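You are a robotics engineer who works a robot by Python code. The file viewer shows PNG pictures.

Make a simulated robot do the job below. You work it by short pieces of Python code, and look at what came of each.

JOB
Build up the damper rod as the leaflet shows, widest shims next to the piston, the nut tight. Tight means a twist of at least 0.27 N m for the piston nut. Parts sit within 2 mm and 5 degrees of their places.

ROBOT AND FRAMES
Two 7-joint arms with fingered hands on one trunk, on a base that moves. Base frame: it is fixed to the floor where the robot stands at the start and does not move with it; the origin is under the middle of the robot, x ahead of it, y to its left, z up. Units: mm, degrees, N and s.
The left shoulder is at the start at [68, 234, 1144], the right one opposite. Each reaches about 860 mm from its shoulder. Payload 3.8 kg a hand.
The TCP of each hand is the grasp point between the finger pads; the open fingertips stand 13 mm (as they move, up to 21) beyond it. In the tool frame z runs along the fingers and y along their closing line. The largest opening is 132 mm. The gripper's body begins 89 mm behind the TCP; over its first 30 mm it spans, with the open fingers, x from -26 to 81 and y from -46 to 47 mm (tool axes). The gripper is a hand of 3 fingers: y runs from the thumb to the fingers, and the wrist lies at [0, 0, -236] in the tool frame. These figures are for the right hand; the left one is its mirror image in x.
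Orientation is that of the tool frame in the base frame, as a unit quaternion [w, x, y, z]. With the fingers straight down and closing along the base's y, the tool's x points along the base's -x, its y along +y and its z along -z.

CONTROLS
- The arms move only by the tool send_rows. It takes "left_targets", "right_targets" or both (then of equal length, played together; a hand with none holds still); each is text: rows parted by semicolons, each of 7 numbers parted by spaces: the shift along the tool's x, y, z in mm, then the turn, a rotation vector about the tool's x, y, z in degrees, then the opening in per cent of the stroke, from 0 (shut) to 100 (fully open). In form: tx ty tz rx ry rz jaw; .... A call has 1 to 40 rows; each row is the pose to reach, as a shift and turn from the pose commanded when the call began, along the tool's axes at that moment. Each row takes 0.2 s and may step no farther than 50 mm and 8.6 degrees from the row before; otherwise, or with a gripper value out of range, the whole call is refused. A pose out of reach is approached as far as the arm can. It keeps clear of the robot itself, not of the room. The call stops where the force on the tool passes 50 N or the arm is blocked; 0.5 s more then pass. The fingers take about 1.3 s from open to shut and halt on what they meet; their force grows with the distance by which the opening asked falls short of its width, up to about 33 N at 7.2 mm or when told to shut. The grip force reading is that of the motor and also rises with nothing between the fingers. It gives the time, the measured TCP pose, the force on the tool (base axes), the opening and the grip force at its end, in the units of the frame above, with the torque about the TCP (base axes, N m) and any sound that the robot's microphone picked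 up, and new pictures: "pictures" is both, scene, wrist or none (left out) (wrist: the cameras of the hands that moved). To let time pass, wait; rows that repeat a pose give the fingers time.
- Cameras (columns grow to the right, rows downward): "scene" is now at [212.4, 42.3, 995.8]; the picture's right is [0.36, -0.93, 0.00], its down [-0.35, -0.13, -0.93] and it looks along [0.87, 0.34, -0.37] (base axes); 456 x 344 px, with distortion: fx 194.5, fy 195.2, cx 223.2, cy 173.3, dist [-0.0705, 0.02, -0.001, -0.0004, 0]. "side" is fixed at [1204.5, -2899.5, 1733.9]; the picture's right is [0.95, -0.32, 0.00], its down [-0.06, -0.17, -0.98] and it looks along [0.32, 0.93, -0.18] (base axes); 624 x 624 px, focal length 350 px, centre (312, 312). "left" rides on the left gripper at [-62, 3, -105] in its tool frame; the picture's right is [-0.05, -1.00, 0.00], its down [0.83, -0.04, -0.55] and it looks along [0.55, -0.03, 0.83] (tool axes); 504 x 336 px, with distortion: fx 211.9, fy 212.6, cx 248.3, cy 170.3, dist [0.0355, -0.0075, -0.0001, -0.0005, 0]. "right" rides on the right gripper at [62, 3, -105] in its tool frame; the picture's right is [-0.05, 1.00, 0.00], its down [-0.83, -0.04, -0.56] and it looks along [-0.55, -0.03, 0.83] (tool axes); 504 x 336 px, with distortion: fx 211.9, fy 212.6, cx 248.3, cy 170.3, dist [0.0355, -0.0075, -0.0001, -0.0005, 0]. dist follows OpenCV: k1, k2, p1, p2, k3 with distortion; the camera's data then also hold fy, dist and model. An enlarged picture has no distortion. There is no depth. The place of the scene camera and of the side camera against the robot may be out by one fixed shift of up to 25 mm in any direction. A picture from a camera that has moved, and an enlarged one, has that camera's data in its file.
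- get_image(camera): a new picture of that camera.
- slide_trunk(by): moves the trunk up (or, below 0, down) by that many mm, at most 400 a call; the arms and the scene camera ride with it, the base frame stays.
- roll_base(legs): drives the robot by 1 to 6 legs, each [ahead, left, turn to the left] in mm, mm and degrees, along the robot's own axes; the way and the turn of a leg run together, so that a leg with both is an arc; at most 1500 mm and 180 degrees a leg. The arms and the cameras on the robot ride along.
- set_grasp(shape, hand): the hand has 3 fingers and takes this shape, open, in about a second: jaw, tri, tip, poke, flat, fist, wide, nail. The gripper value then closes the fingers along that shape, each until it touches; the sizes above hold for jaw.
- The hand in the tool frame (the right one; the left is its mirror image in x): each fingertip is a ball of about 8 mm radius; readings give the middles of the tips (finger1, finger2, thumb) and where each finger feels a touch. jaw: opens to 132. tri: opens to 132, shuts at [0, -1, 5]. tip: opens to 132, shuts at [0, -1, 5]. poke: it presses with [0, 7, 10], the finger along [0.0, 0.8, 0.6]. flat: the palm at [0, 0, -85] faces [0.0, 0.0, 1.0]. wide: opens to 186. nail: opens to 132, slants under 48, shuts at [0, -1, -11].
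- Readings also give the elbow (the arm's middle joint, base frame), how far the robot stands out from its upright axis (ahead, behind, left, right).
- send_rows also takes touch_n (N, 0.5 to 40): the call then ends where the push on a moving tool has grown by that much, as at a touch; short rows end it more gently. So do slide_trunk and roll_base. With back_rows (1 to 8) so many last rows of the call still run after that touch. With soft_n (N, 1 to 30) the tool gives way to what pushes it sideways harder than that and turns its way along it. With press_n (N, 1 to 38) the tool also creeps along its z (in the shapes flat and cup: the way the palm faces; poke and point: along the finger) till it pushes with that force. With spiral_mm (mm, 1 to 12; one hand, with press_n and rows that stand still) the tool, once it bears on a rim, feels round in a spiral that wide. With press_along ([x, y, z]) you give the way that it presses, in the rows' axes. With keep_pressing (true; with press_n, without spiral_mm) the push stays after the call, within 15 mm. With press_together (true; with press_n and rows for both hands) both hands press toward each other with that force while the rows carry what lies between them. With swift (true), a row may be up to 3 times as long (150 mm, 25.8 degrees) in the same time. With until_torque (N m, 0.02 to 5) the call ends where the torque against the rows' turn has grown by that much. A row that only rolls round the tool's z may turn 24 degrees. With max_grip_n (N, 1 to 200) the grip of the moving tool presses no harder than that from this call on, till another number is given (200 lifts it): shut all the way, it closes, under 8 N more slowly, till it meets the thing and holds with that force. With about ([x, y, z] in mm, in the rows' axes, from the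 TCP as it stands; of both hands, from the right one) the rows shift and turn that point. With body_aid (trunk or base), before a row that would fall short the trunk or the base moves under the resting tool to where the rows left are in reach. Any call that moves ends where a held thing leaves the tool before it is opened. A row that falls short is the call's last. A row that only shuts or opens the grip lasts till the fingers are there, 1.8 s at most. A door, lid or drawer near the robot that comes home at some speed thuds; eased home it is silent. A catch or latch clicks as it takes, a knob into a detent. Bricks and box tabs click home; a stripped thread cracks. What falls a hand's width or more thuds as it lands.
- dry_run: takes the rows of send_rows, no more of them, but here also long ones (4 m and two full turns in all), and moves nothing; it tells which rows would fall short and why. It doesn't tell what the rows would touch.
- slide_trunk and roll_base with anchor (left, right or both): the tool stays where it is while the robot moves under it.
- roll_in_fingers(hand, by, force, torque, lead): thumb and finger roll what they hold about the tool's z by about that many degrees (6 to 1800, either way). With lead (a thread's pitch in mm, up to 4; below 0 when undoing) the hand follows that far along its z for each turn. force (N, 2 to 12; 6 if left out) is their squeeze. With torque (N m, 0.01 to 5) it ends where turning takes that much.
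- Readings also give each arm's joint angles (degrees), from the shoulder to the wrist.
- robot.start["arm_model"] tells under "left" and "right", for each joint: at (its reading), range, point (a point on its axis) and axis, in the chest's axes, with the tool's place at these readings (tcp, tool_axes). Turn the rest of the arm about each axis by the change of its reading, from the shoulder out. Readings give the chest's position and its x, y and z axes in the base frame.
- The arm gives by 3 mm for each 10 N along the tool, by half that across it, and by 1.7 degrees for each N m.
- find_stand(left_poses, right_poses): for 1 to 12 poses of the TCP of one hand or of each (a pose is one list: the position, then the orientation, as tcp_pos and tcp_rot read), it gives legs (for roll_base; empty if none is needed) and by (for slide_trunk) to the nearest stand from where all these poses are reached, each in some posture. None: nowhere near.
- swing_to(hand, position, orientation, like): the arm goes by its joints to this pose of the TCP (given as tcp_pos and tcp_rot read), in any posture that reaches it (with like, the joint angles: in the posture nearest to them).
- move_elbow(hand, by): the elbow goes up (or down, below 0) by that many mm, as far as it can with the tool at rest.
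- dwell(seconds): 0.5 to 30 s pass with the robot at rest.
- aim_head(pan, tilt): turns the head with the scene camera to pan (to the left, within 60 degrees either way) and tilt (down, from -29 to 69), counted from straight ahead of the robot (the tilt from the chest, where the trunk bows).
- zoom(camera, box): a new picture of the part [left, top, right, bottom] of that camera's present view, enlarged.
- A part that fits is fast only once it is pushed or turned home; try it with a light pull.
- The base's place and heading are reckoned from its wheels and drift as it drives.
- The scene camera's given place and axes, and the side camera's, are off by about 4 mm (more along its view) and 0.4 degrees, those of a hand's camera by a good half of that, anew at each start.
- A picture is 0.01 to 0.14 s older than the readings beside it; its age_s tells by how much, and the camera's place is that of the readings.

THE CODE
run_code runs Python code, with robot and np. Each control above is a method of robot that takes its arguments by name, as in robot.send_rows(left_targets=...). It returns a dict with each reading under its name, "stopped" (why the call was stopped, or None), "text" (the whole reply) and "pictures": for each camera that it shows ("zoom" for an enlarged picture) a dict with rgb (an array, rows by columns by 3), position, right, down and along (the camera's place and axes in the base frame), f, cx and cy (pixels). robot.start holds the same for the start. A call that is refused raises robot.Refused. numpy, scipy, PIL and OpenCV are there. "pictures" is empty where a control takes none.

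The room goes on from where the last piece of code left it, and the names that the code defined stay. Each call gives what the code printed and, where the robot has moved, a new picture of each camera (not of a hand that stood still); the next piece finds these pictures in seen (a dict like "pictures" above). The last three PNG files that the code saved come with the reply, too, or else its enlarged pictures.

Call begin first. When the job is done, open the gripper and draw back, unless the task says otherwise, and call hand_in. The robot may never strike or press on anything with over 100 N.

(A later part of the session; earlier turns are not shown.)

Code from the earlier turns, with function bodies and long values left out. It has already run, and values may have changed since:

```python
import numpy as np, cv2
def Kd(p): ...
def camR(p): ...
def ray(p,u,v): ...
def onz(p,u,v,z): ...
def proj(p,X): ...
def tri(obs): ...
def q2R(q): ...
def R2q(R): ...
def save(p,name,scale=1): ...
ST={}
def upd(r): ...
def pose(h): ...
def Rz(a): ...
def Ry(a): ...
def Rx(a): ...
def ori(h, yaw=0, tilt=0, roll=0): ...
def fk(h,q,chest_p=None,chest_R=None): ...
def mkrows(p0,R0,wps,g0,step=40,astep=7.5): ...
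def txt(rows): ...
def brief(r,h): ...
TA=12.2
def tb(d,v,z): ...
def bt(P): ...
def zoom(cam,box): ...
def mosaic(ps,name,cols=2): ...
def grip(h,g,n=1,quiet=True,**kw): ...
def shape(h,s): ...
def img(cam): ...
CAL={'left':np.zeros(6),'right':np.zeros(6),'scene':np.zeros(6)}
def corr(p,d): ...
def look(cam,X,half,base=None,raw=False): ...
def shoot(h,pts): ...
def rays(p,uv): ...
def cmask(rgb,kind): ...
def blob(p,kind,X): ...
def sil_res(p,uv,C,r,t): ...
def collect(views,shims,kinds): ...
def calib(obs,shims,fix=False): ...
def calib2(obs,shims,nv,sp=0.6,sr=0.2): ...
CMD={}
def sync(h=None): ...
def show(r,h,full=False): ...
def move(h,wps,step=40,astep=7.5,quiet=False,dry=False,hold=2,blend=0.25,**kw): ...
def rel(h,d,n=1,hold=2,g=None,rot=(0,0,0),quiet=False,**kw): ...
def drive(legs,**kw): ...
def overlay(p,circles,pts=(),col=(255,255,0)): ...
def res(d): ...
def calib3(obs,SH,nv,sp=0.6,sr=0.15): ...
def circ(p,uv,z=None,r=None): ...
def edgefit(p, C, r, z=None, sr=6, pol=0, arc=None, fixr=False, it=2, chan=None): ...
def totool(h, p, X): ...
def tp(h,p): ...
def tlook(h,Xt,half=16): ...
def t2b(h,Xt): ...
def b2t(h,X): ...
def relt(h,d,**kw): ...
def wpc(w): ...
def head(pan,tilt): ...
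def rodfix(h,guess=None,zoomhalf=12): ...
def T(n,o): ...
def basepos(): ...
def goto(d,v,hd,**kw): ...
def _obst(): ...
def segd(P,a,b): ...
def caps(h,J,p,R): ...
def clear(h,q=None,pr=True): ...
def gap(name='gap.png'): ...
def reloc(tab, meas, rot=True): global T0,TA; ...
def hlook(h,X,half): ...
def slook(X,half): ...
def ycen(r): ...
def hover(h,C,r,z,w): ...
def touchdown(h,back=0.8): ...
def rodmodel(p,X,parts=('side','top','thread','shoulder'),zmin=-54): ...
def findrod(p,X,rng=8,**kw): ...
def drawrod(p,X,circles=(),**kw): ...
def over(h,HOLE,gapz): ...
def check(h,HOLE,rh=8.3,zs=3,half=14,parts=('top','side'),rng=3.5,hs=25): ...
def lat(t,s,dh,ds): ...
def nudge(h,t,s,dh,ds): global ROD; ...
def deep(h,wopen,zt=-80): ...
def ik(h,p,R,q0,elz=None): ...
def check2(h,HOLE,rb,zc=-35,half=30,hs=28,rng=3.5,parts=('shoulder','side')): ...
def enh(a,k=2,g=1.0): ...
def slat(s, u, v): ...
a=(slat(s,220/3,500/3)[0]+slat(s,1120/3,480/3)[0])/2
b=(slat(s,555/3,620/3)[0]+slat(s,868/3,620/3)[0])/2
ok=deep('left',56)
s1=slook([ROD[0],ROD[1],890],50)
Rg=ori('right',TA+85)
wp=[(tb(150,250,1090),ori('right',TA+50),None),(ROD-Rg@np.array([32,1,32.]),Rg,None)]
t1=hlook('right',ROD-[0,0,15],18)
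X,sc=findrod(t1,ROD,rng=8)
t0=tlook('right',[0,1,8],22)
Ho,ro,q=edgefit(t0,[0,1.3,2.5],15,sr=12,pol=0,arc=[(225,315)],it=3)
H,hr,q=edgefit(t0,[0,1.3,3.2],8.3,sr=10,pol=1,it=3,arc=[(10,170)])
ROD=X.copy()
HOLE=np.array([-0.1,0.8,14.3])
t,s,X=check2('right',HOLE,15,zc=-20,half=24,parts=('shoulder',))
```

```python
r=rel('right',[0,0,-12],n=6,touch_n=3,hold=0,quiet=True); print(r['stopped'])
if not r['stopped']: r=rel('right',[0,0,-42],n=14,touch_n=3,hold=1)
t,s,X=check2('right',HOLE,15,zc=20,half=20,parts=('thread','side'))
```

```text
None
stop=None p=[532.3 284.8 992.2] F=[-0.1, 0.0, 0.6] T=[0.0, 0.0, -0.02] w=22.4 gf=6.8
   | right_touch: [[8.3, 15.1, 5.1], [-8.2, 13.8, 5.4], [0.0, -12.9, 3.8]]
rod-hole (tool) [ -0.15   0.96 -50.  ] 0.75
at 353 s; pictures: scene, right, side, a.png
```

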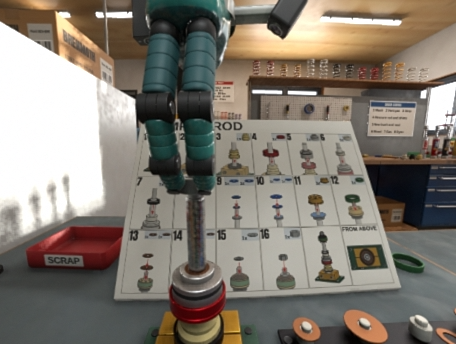

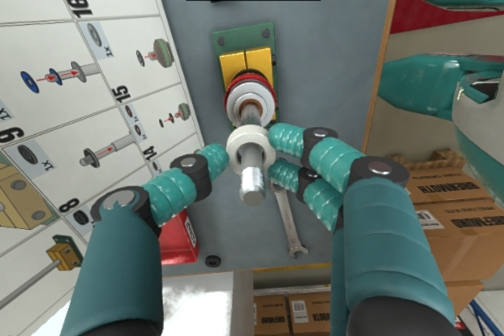

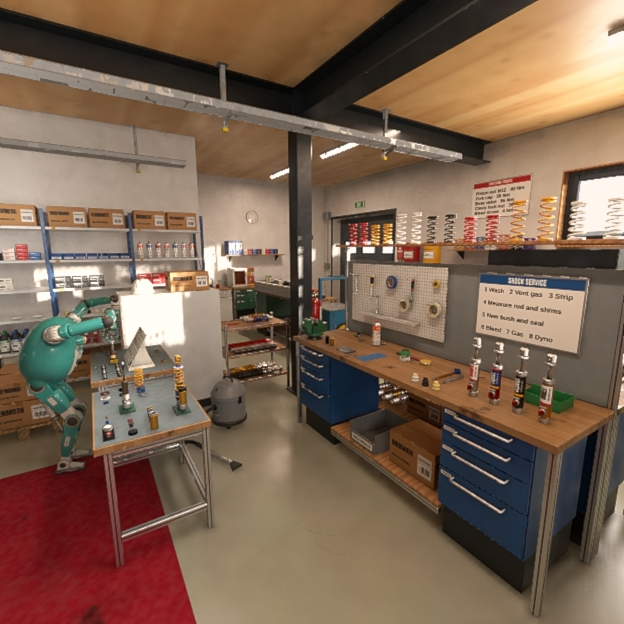

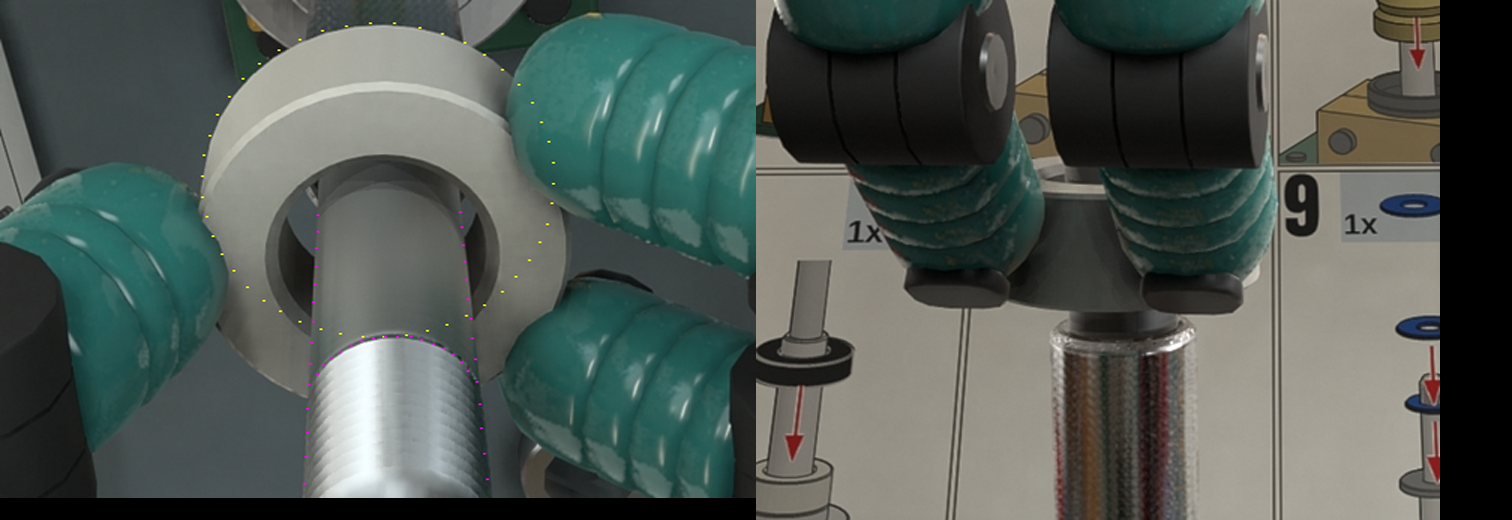

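```python
nudge('right',t,s,0.7,0.0)
ok=deep('right',42); print(ok)
s1=slook([ROD[0],ROD[1],900],50)
assert ok
move('right',[(tb(160,380,1090),None,None),(tb(60,100,1090),ori('right',TA+10),None)],quiet=True)
move('left',[(tb(290,790,900),ori('left',TA-10),wpc(50)),(tb(298,790,860),None,None)],step=30)
rb_=tb(302,792,809.5); p1=hlook('left',rb_,34)
mosaic([s1,overlay(p1,[(rb_,17.7)])],'a.png')
```

```text
stop=None p=[532.2 285.2 947.5] F=[-0.17, 0.18, 0.04] T=[0.01, -0.01, 0.04] w=22.9 gf=6.9
   | right_touch: [[8.4, 16.2, 5.3], [-7.7, 14.0, 5.0], [-0.5, -13.5, 4.2]]
stop=None p=[532.2 285.2 947.7] F=[-0.13, 0.19, 0.08] T=[0.02, 0.0, 0.0] w=41.4 gf=0.1
stop=None p=[ 530.7  285.5 1073.3] F=[-0.45, 0.15, 0.28] T=[0.01, 0.02, 0.0] w=41.4 gf=0.0
True
stop=None p=[569.6 679.6 861.1] F=[0.22, 0.2, -0.69] T=[0.02, 0.0, -0.02] w=49.7 gf=0.1 q=[122.3, 99.1, -124.4, 105.7, -77.9, 62.0, 112.6] el=[  62.38  910.7  1234.  ]
at 372 s; pictures: scene, right, left, side, a.png
```

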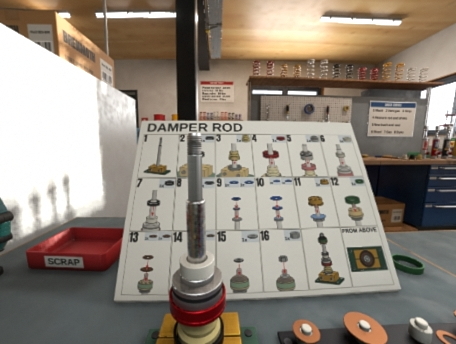

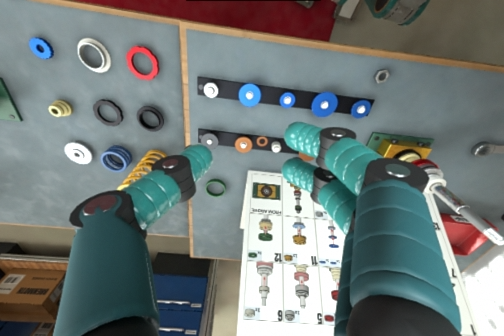

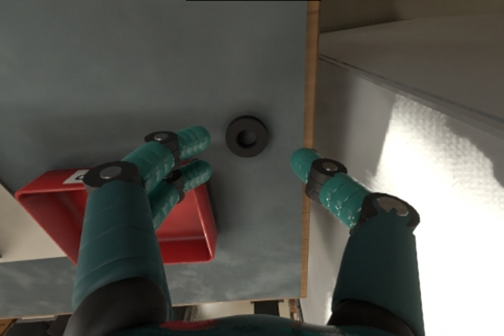

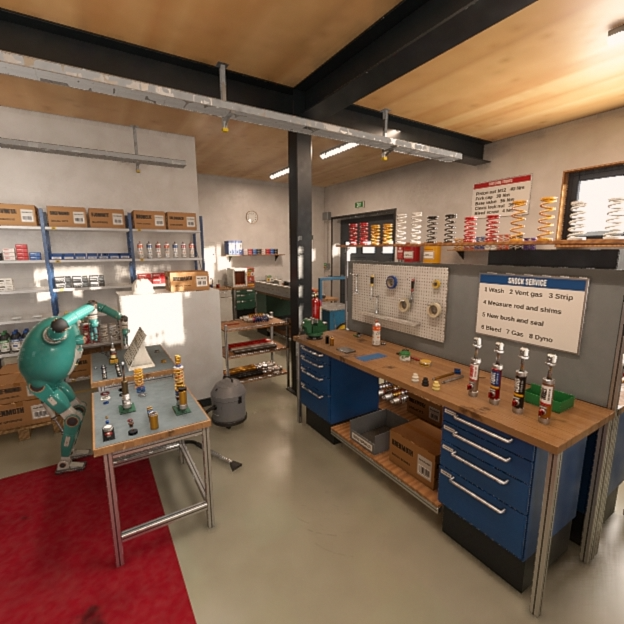

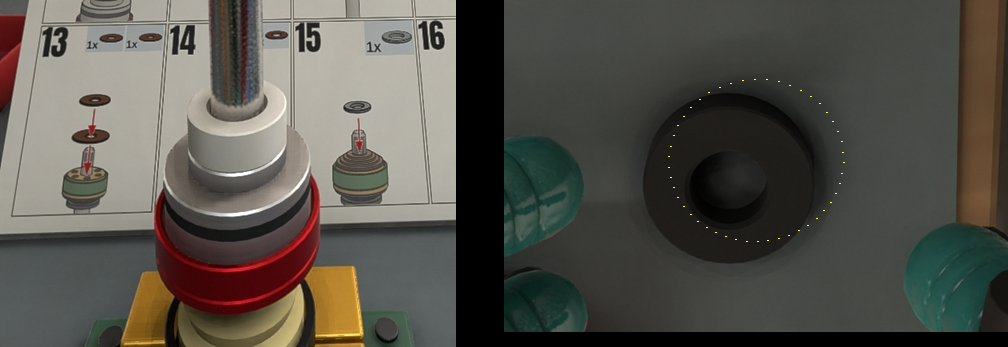

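```python
C,rr=circ(p1,[(643-504,186),(815-504,182),(728-504,263),(728-504,108)],809.5); print(bt(C),rr)
move('left',[([C[0],C[1],860],ori('left',TA-80),wpc(48))],quiet=True)
hover('left',C,17.7,840,48)
p2=hlook('left',C,30); C,rr,q=edgefit(p2,C,17.7,sr=16,pol=1,arc=[(180,360)],it=3); print(bt(C),rr,q,b2t('left',C))
B,rb,q2=edgefit(p2,[C[0],C[1],801],17.7,sr=8,pol=1,arc=[(40,140)],it=3); print(bt(B),rb,q2)
save(overlay(p2,[(C,rr),(B,rb)]),'a.png',2)
```

```text
[306.8  785.89 809.5 ] 17.64542301906099
[308.42 786.38 809.5 ] 17.898224210710303 1.0 [-0.21 -0.67 30.5 ]
[307.02 792.82 801.  ] 12.791709550650504 0.56
at 376 s; pictures: scene, left, side, a.png
```

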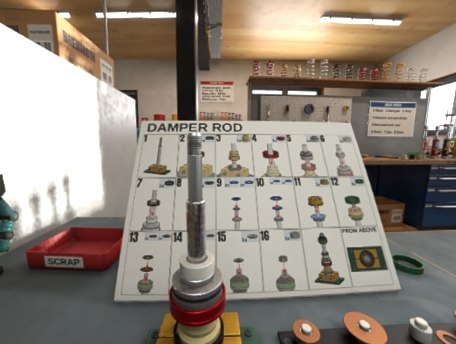

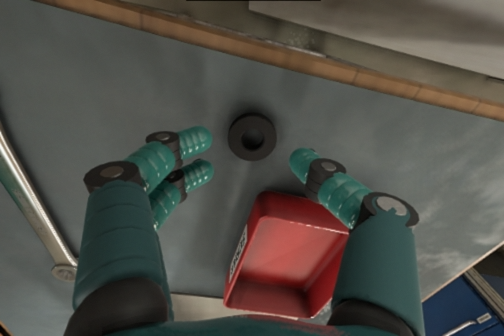

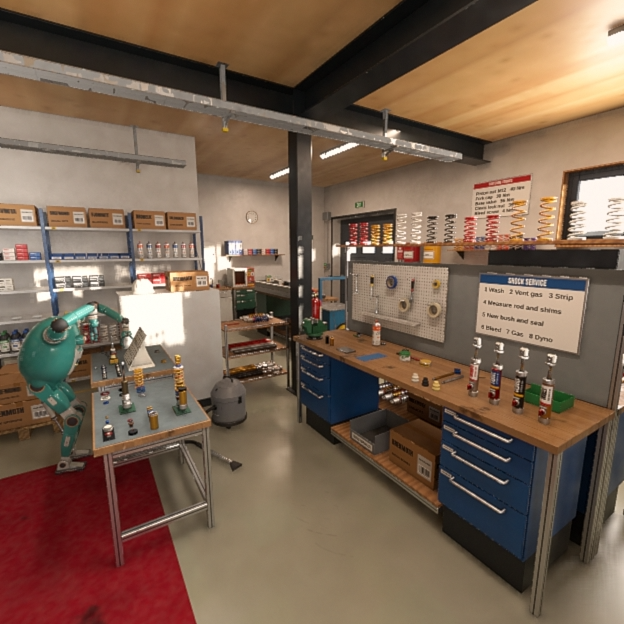

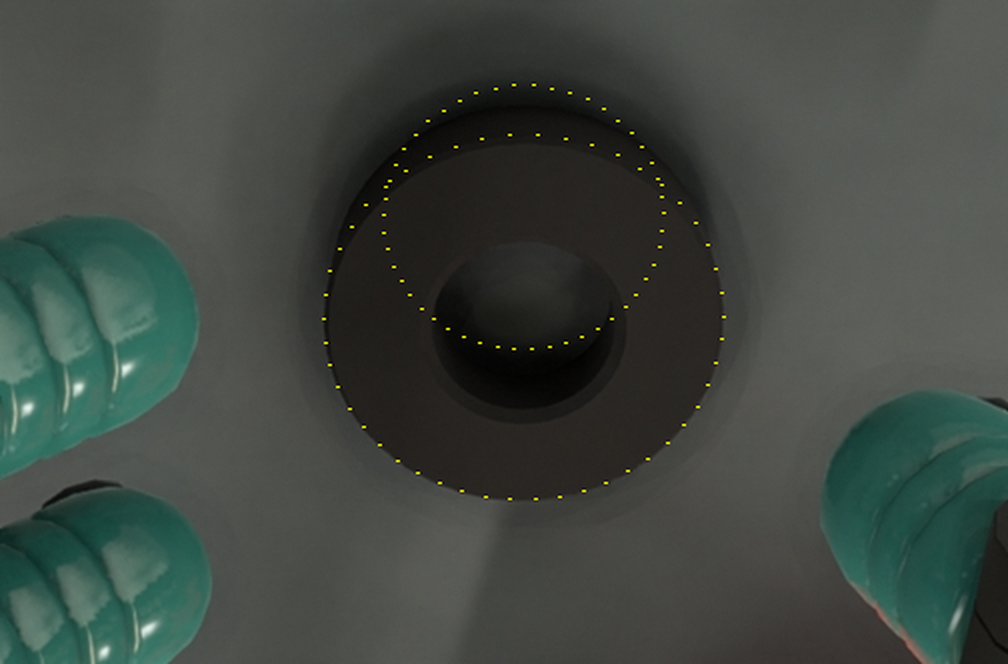

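```python
pl=corr(seen['left'],CAL['left']); print('tray rim',bt(onz(pl,300,196,828)))
hover('left',C,17.7,826,48); touchdown('left',back=0.3)
r=grip('left',wpc(20),n=3,max_grip_n=10); show(r,'left')
rel('left',(0,0,30),n=5)
t0=tlook('left',[0,1,8],24)
Ho,ro,q=edgefit(t0,[0,1.3,4.7],17.7,sr=12,pol=1,arc=[(225,315)],it=3); print(Ho,ro,q)
save(overlay(t0,[(Ho,ro),([Ho[0],Ho[1],13.7],17.7)]),'a.png',2)
```

```text
tray rim [348.92 759.32 828.  ]
stop=Y:stopped in row 6 (left hand): the force on the tool changed by as much as was asked; the commanded pose now li p=[580.1 675.6 813.5] F=[-0.1, -0.1, 0.7] T=[0.04, 0.0, -0.02] w=48.0 gf=0.1
   | left_touch: [[-12.4, 31.4, 15.5], -, -]
stop=None p=[579.9 675.8 815.9] F=[0.15, 0.18, 0.54] T=[0.0, -0.04, 0.01] w=28.5 gf=10.0
   | left_touch: [[-8.8, 16.6, 5.7], [7.6, 16.8, 6.9], [-0.6, -16.1, 5.7]]
stop=None p=[581.1 676.1 846. ] F=[-0.25, -0.16, -0.1] T=[0.0, 0.0, -0.01] w=28.4 gf=10.6
   | left_touch: [[-9.3, 16.9, 7.3], [7.8, 16.7, 5.5], [-0.1, -17.4, 6.6]]
[-2.39  2.33  4.7 ] 17.6881958287858 1.0
at 383 s; pictures: scene, left, side, a.png
```

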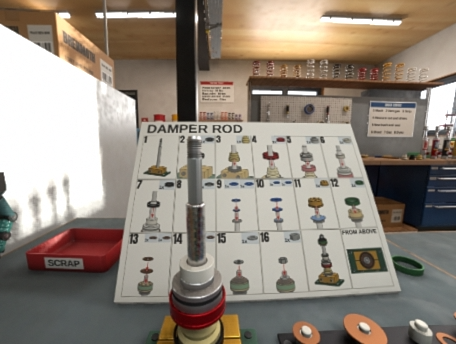

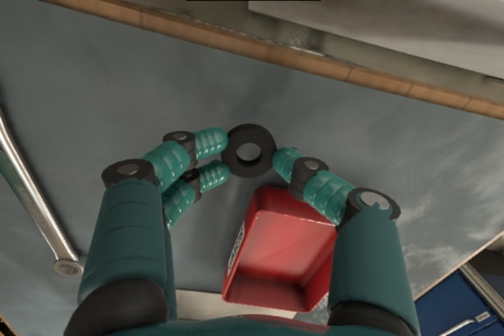

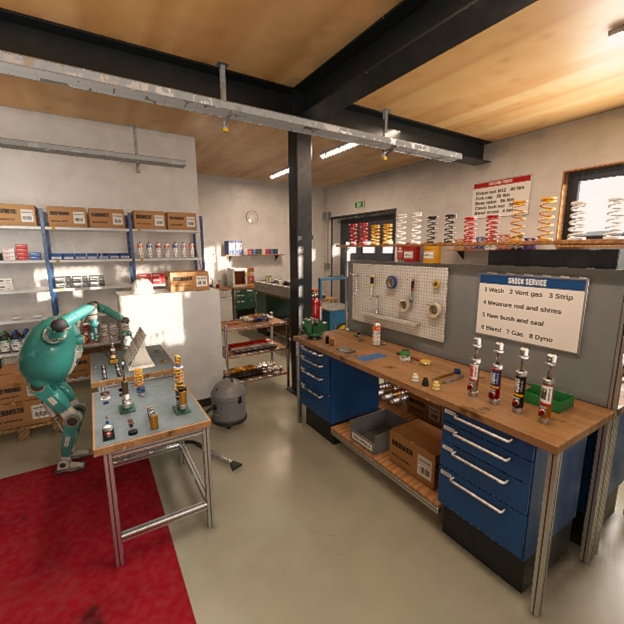

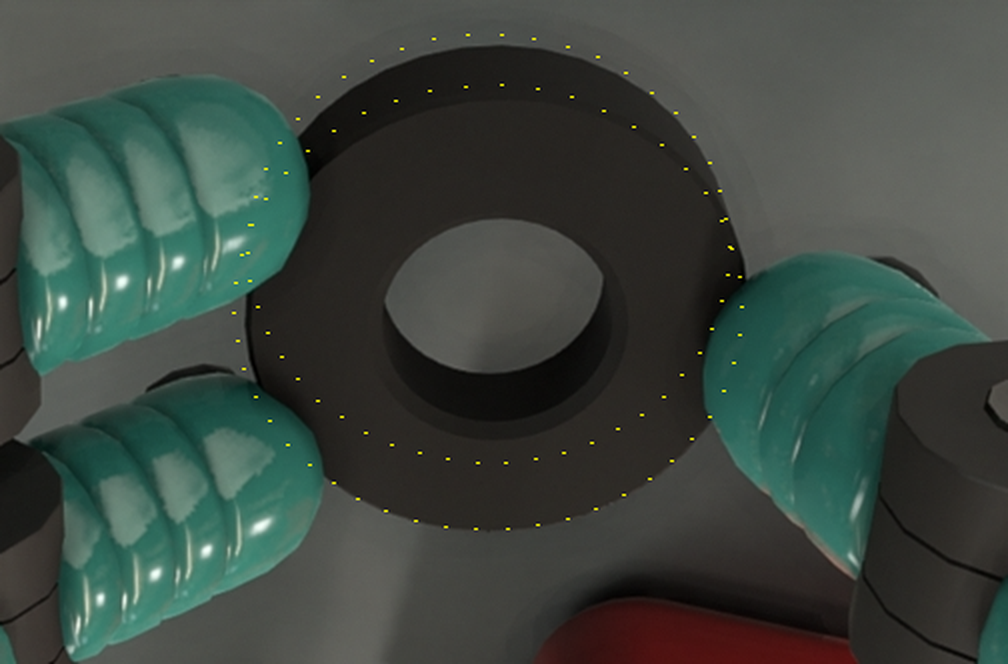

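```python
Ho,ro,q=edgefit(t0,[-0.8,2,7.3],17.7,sr=12,pol=1,arc=[(225,315)],it=3); print(Ho,ro,q)
Rg=ori('left',TA-80)
move('left',[(tb(280,760,900),None,None),(tb(190,560,1065),Rg,None),(ROD-Rg@np.array([-32,1,34.]),None,None)],step=20)
t1=hlook('left',ROD-[0,0,15],18); X,sc=findrod(t1,ROD,rng=8); print(bt(X),sc); ROD=X.copy()
t0=tlook('left',[0,1,8],24); Ho,ro,q=edgefit(t0,Ho,17.7,sr=8,pol=1,arc=[(225,315)],it=3); print(Ho,ro,q)
mosaic([drawrod(t1,X),overlay(t0,[(Ho,ro)])],'b.png')
assert sc>0.6 and ST['left_finger_force']>5
HOLE=np.array([Ho[0]+0.2,Ho[1],15.3])
over('left',HOLE,5)
t,s,X=check2('left',HOLE,17.7,zc=-20,half=26,parts=('shoulder',))
```

```text
[-0.73  2.23  7.3 ] 17.919836133232504 1.0
stop=Y:stopped in row 19 (left hand): the held thing left the tool; the commanded pose is now the measured one p=[ 517.5  448.7 1051.8] F=[0.2, -0.5, 0.4] T=[-0.01, 0.01, -0.02] w=16.5 gf=10.2 q=[139.7, 87.3, -98.2, 127.9, -61.5, 85.4, 84.7] el=[  93.53  856.79 1299.5 ]
   | heard: thud
[ 171.79  420.41 1028.  ] 0.61
[1.23 1.36 7.3 ] 16.157232865634406 0.56
rod-hole (tool) [3.76 1.13 5.  ] 0.96
at 391 s; pictures: scene, left, side, b.png, a.png
```

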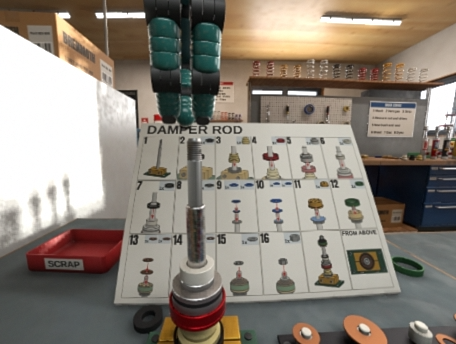

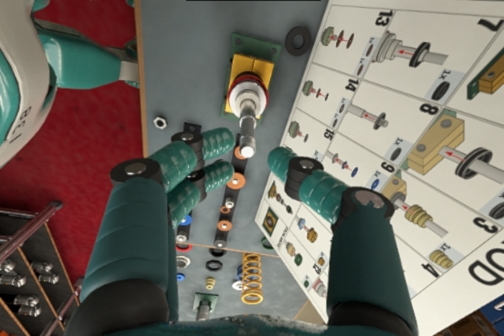

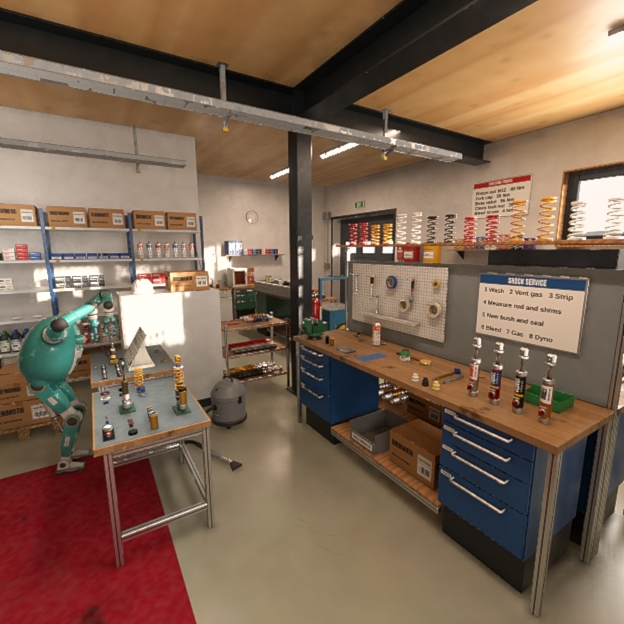

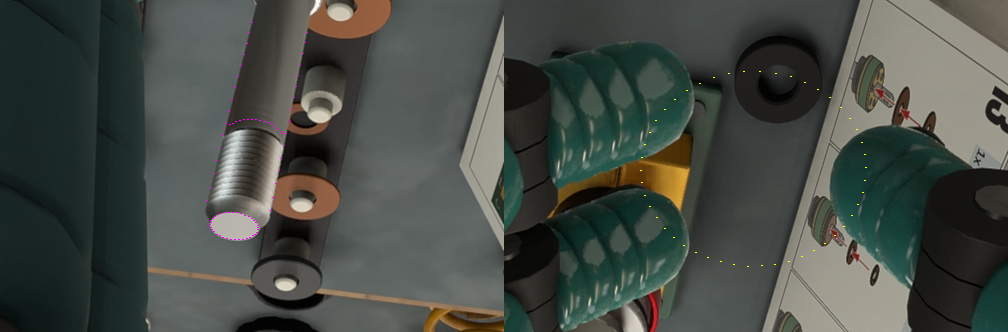

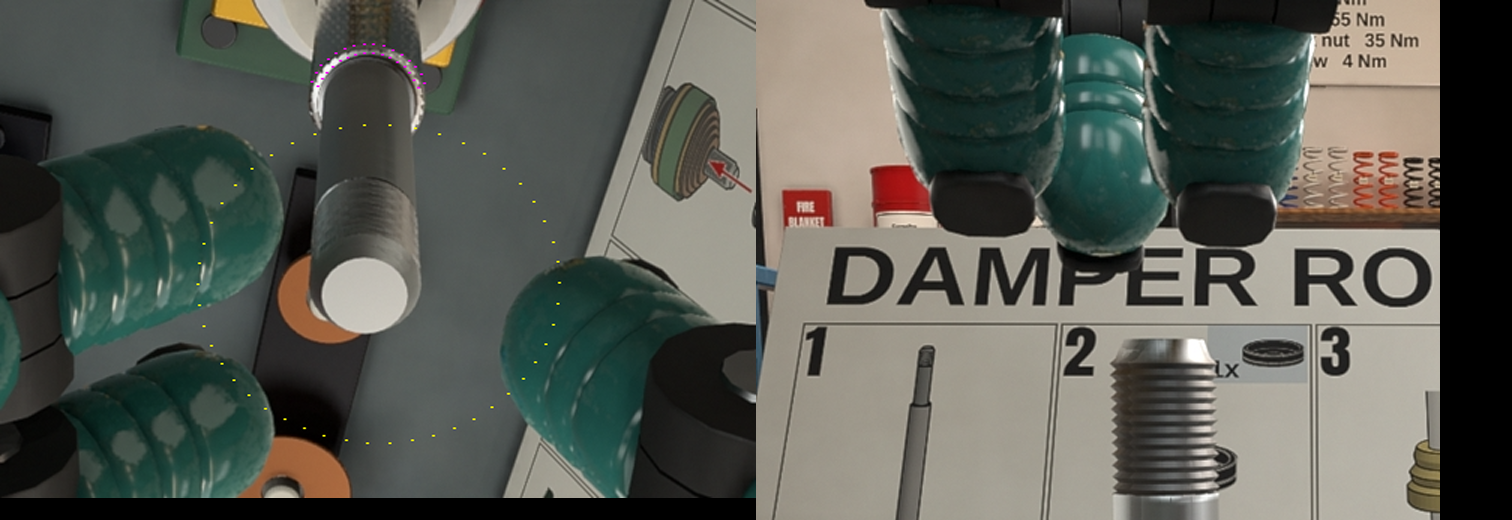

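```python
def ok(r):
    assert not r['stopped'], r['stopped']
    return r
pl=corr(seen['left'],CAL['left']); rg=onz(pl,298,41,808.5); print(bt(rg))
ok(move('left',[(tb(171,425,1075),None,None),(tb(215,520,1060),ori('left',TA-20),None)],quiet=True))
shape('left','nail'); grip('left',wpc(45))
ok(move('left',[(tb(215,520,930),ori('left',TA-10),None)],step=20)); clear('left')
print(ST['left_fingertips'])
p1=hlook('left',rg,70); head(25,25); s=slook(CMD['left'][0]+[0,0,30],90)
save(p1,'a.png',2); save(s,'b.png',2)
```

```text
[227.54 485.86 808.5 ]
stop=None p=[548.7 395.7 930.1] F=[-0.18, 0.32, -0.18] T=[0.03, -0.05, 0.0] w=43.8 gf=0.1 q=[137.9, 69.7, -116.9, 127.5, -73.7, 61.4, 163.3] el=[ 155.86  778.2  1301.9 ]
clear {'leaflet': (120, 'palm'), 'rod': (67, 'palm'), 'spring': (560, 'palm')}
[[-12.5, 31.2, -11.1], [12.7, 29.8, -10.9], [0.8, -31.4, -11.8]]
at 400 s; pictures: scene, left, side, a.png, b.png
```

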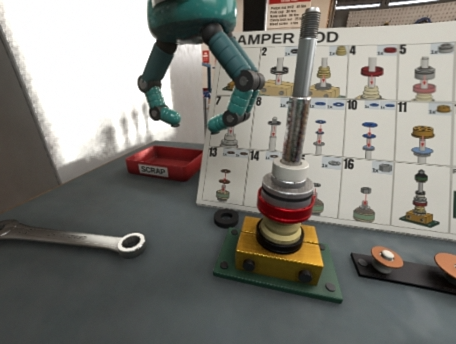

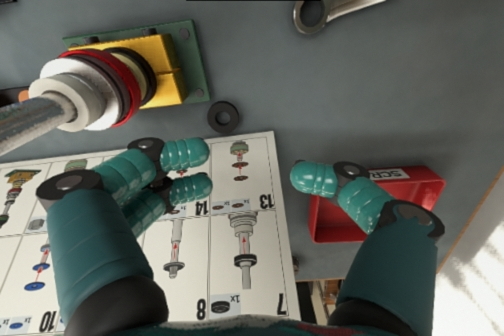

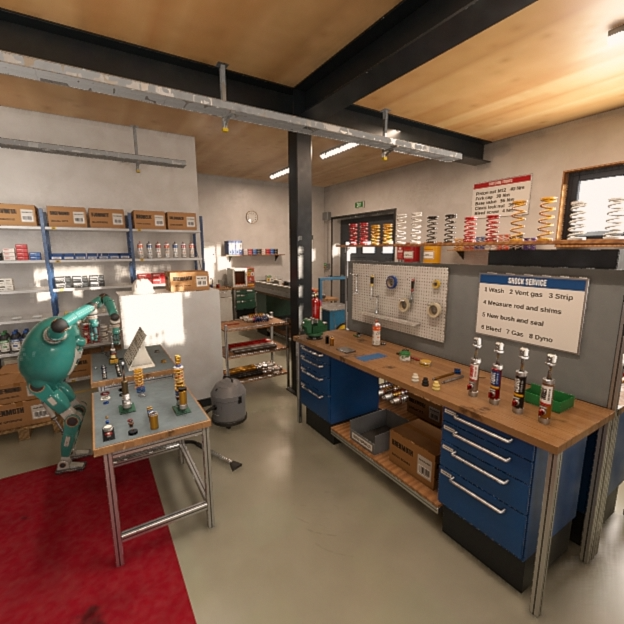

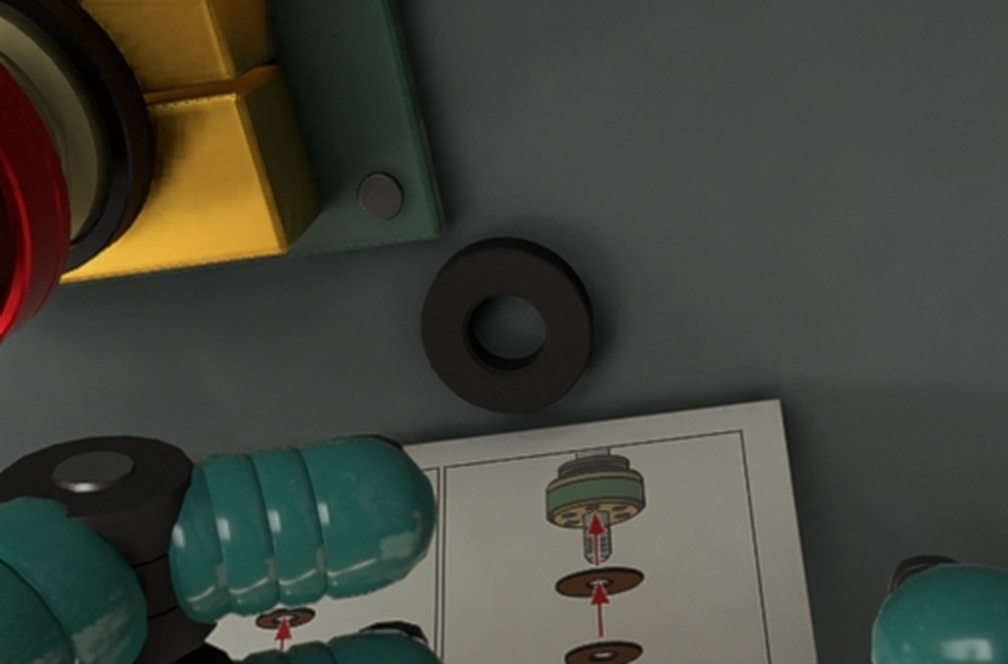

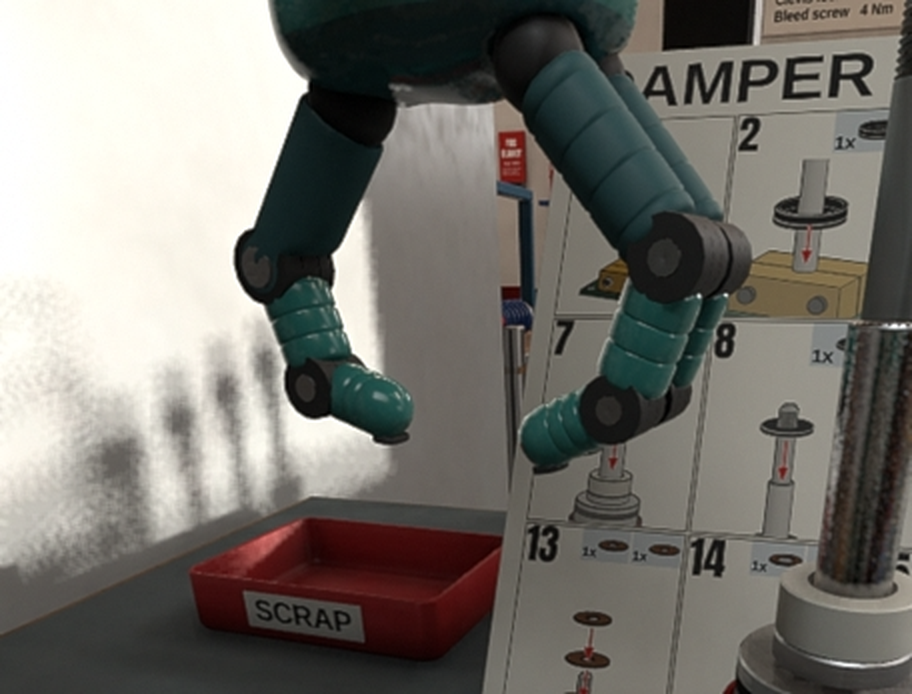

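```python
C,rr=circ(p1,np.array([(422,328),(594,332),(507,413),(507,246)])/2,808.5); C,rr,q=edgefit(p1,C,rr,sr=3,pol=1,arc=[(130,330)]); print(bt(C),rr,q)
print('plate corner',bt(onz(p1,221,119,807)),'leaf',bt(onz(p1,390,200,804)),bt(onz(p1,205,222,804)))
RG=C.copy()
ok(move('left',[(tb(190,600,930),None,None)],quiet=True))
shape('left','jaw')
Rt=ori('left',TA-110,0,-8); TH=np.array([0.2,-75.3,4.0])
print('thumb',Rt@TH,'fingers',Rt@np.array([0,74,5.]),'wrist',Rt@np.array([0,0,-236.]))
```

```text
[228.49 486.69 808.5 ] 17.95495099962557 0.83
plate corner [208.   477.47 807.  ] leaf [252.5  542.79 804.  ] [252.83 459.48 804.  ]
thumb [ 73.42  -9.35 -14.44] fingers [-73.41   9.15   5.35] wrist [ 32.59  -4.06 233.7 ]
at 402 s; pictures: scene, left, side
```

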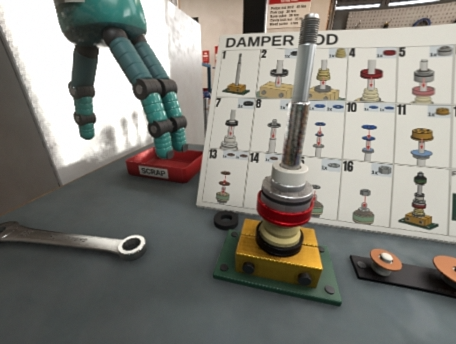

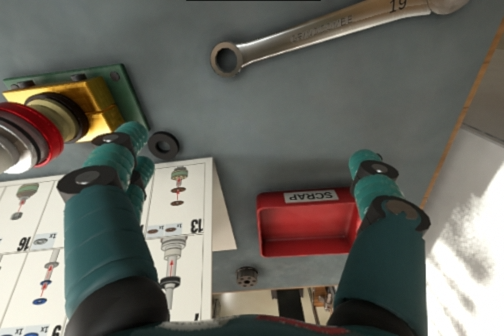

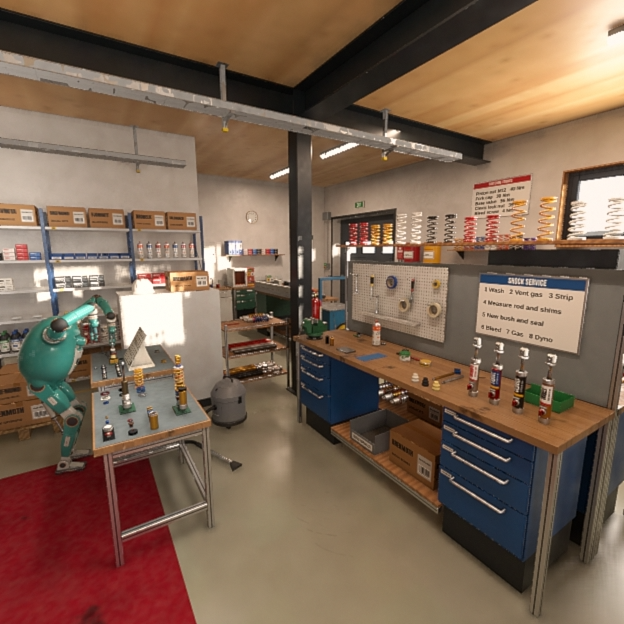

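```python
P=RG+[0,0,24]-Rt@TH
ok(move('left',[(tb(165,600,900),Rt,None),(P+[0,0,25],None,None)],step=20)); cl=clear('left')
ok(move('left',[(P,None,None)],step=6,touch_n=3)); clear('left')
p1=hlook('left',RG+[0,0,5],30); s=slook(RG+[0,0,8],30)
th=t2b('left',TH)
mosaic([overlay(p1,[(RG,17.9),(th,8)],[th]),overlay(s,[(RG,17.9),(th,8)],[th])],'a.png')
```

```text
stop=None p=[496.  375.5 871. ] F=[-0.13, -0.26, -0.38] T=[-0.03, -0.01, -0.02] w=131.8 gf=0.1 q=[126.1, 63.1, -113.4, 129.9, -77.4, 60.1, 71.5] el=[ 186.68  754.62 1262.5 ]
clear {'leaflet': (105, 'cam'), 'rod': (56, 'neck'), 'spring': (550, 'palm')}
stop=None p=[495.2 374.9 846.4] F=[-0.36, -0.16, -0.2] T=[0.0, 0.02, 0.01] w=131.8 gf=0.0 q=[122.6, 60.6, -115.3, 128.6, -81.4, 57.3, 72.9] el=[ 196.53  746.11 1252.5 ]
clear {'leaflet': (94, 'cam'), 'rod': (54, 'neck'), 'spring': (548, 'palm')}
at 408 s; pictures: scene, left, side, a.png
```

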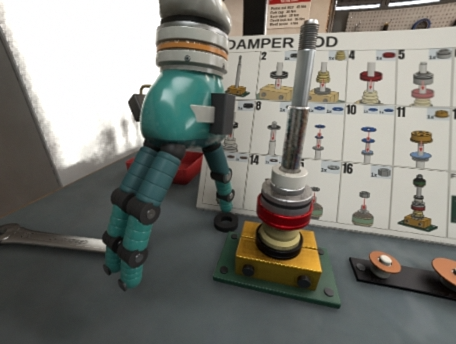

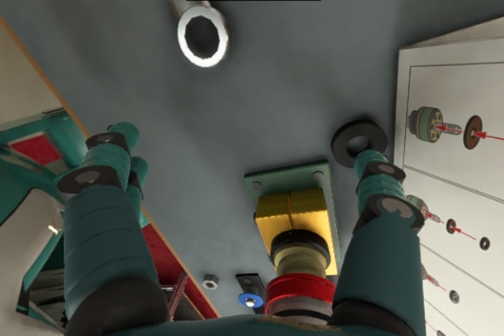

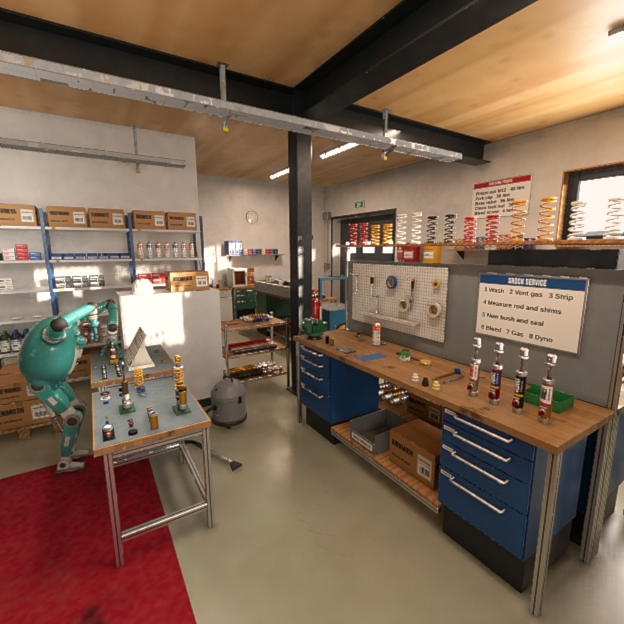

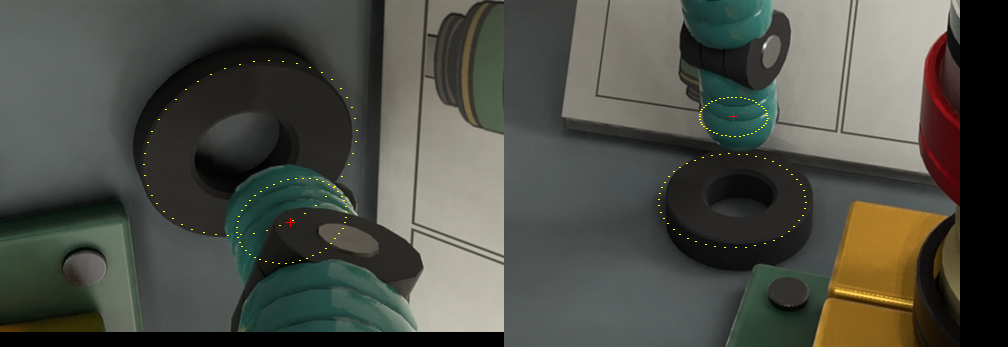

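```python
C,rr,q=edgefit(p1,RG,17.9,sr=14,pol=1,arc=[(170,250),(0,20)],it=3); print(bt(C),rr,q)
d=onz(p1,246,153,808.5)-RG; print(d)
rel('left',[d[0],d[1],-12],n=3,hold=0,touch_n=2,quiet=True)
r=rel('left',[0,0,-9],n=12,hold=0,touch_n=1.8); print(bt(t2b('left',TH)))
rel('left',[0,0,0.5],hold=1,quiet=True)
s0=slook(RG+[0,0,8],30)
dv=Rz(TA)@np.array([0,30,0.])
r=rel('left',dv,n=10,touch_n=4)
s=slook(RG+dv+[0,0,8],40)
mosaic([s0,s],'a.png')
```

```text
[227.76 486.62 808.5 ] 17.986117899081822 0.92
[-0.17  0.1   0.  ]
stop=Y:stopped in row 8 (left hand): the force on the tool changed by as much as was asked; the commanded pose now li p=[495.3 375.2 830.7] F=[-0.3, -0.1, 0.3] T=[0.0, -0.03, -0.04] w=131.8 gf=0.1
   | left_touch: [-, -, [-4.4, -83.9, 11.3]]
[228.7  486.16 816.52]
stop=None p=[489.5 406.9 832.4] F=[0.14, -0.18, 0.9] T=[0.0, -0.08, 0.01] w=131.7 gf=0.2
   | left_touch: [-, -, [0.7, -76.6, 13.3]]
at 415 s; pictures: scene, left, side, a.png
```

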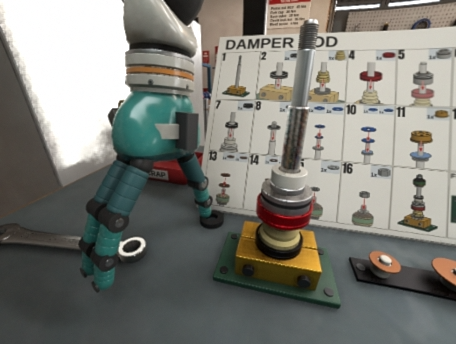

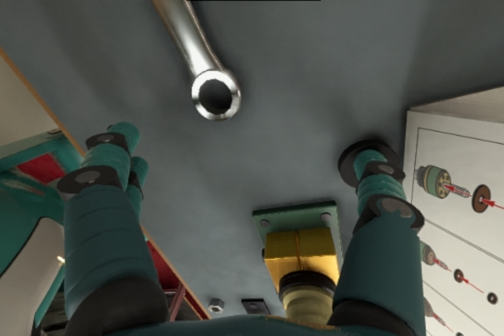

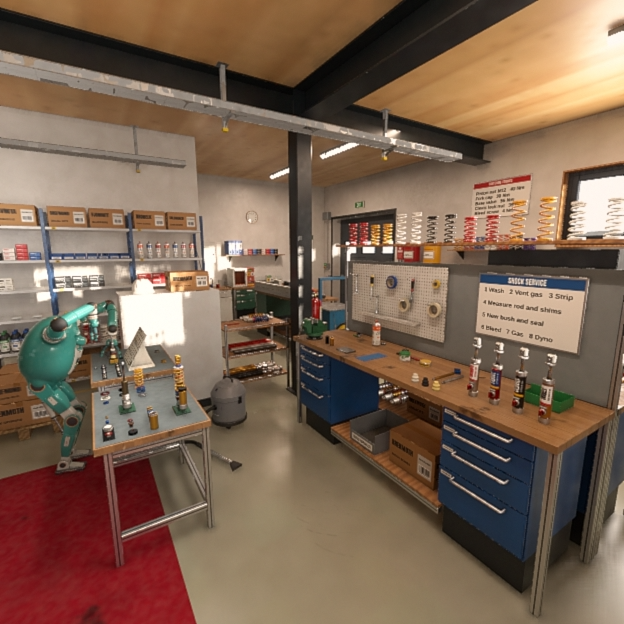

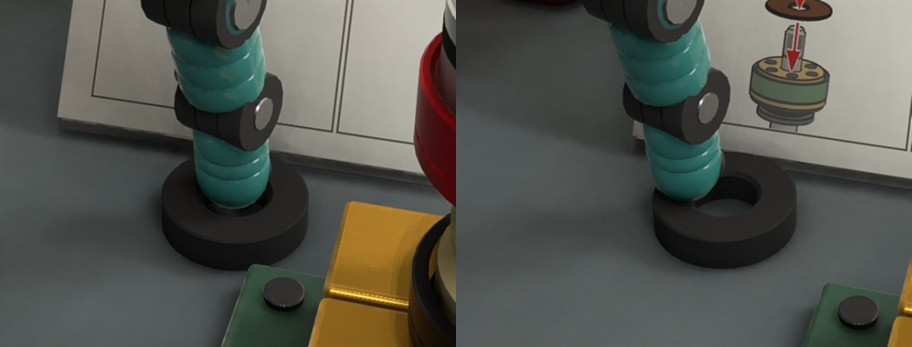

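```python
def findring(h,C,r,z,pol=1,rng=14,half=40,arc=(150,390)):
    p=hlook(h,[C[0],C[1],z],half)
    g=cv2.GaussianBlur(np.log(np.asarray(p['rgb']).astype(np.float32).mean(2)+15),(0,0),1.5)
    gx=cv2.Sobel(g,cv2.CV_32F,1,0)/8; gy=cv2.Sobel(g,cv2.CV_32F,0,1)/8; C=np.array([C[0],C[1],z],float)
    a=np.radians(np.arange(0,360,6.)); E=np.c_[np.cos(a),np.sin(a),0*a]
    for R_,st in ((rng,0.4),(1.0,0.1)):
        a0=proj(p,C+r*E); n=proj(p,C+(r+.2)*E)-a0; n/=np.linalg.norm(n,axis=1)[:,None]
        ang=np.degrees(np.arctan2(-n[:,1],n[:,0])); m=((ang-arc[0])%360)<=(arc[1]-arc[0])
        ax=proj(p,C+r*E+[1,0,0])-a0; ay=proj(p,C+r*E+[0,1,0])-a0
        s=np.arange(-R_,R_+1e-6,st); DX,DY=[k.ravel() for k in np.meshgrid(s,s)]
        UV=(a0[None,m]+DX[:,None,None]*ax[None,m]+DY[:,None,None]*ay[None,m]).astype(np.float32)
        v=cv2.remap(gx,UV[...,0],UV[...,1],cv2.INTER_LINEAR)*n[m,0]+cv2.remap(gy,UV[...,0],UV[...,1],cv2.INTER_LINEAR)*n[m,1]
        v=np.abs(v) if pol==0 else v*pol
        sc=np.tanh(v/0.03).mean(1); k=sc.argmax(); C=C+[DX[k],DY[k],0]
    return C,round(float(sc[k]),2),p
def thumbto(X,**kw):
    d=np.array(X)-t2b('left',TH); return rel('left',d,n=max(1,int(np.linalg.norm(d)/kw.pop('st',5))),quiet=True,**kw)
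rel('left',[0,0,14],n=2,quiet=True)
ev=Rz(TA)@np.array([0,1.,0])
thumbto(RG+ev*(-12)+[0,0,22])
C,sc,p1=findring('left',RG+ev*16,17.9,808.5,arc=(130,400)); print(bt(C),sc)
save(overlay(p1,[(C,17.9)]),'a.png')
```

```text
[228.52 509.56 808.5 ] 0.47
at 418 s; pictures: scene, left, side, a.png
```

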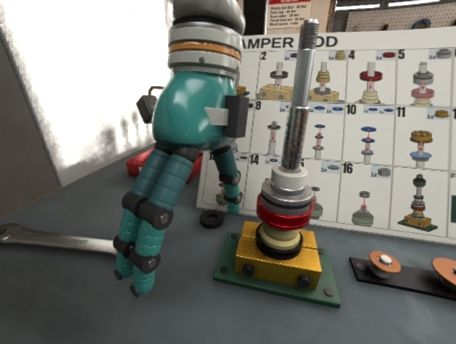

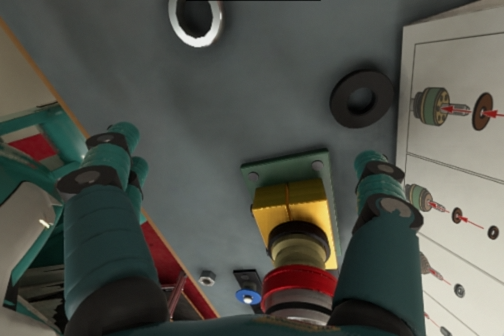

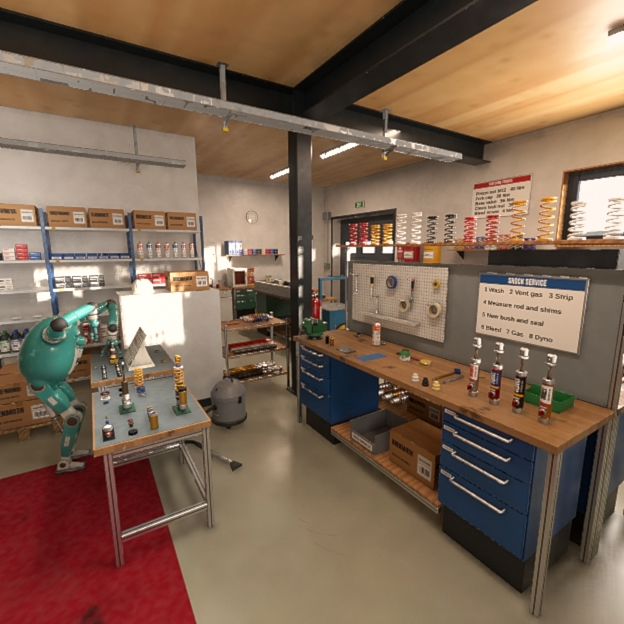

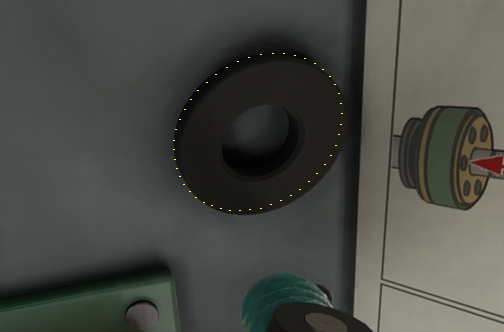

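```python
goal=tb(222,625,808.5); ims=[]
for k in range(4):
    u=goal-C; dist=np.linalg.norm(u); u/=dist
    if dist<12: break
    st=np.r_[(C-30*u)[:2],810.8]
    thumbto([st[0],st[1],t2b('left',TH)[2]],hold=0); ok(thumbto(st,touch_n=2.5,st=3,hold=0))
    L_=min(dist,32)+4
    ok(rel('left',u*L_,n=10,touch_n=4,quiet=True,hold=0))
    rel('left',-u*8+[0,0,3],n=2,hold=1,quiet=True)
    C,sc,p1=findring('left',C+u*(L_-4),17.9,808.0,arc=(130,400)); print(bt(C),sc,bt(t2b('left',TH))); ims.append(overlay(p1,[(C,17.9)]))
    if sc<0.3: break
mosaic(ims,'a.png',2)
```

```text
[226.71 551.77 808.  ] 0.45 [228.64 507.56 813.8 ]
[236.67 581.98 808.  ] 0.52 [226.84 549.77 813.99]
[224.49 614.02 808.  ] 0.75 [237.32 580.08 814.11]
at 433 s; pictures: scene, left, side, a.png
```

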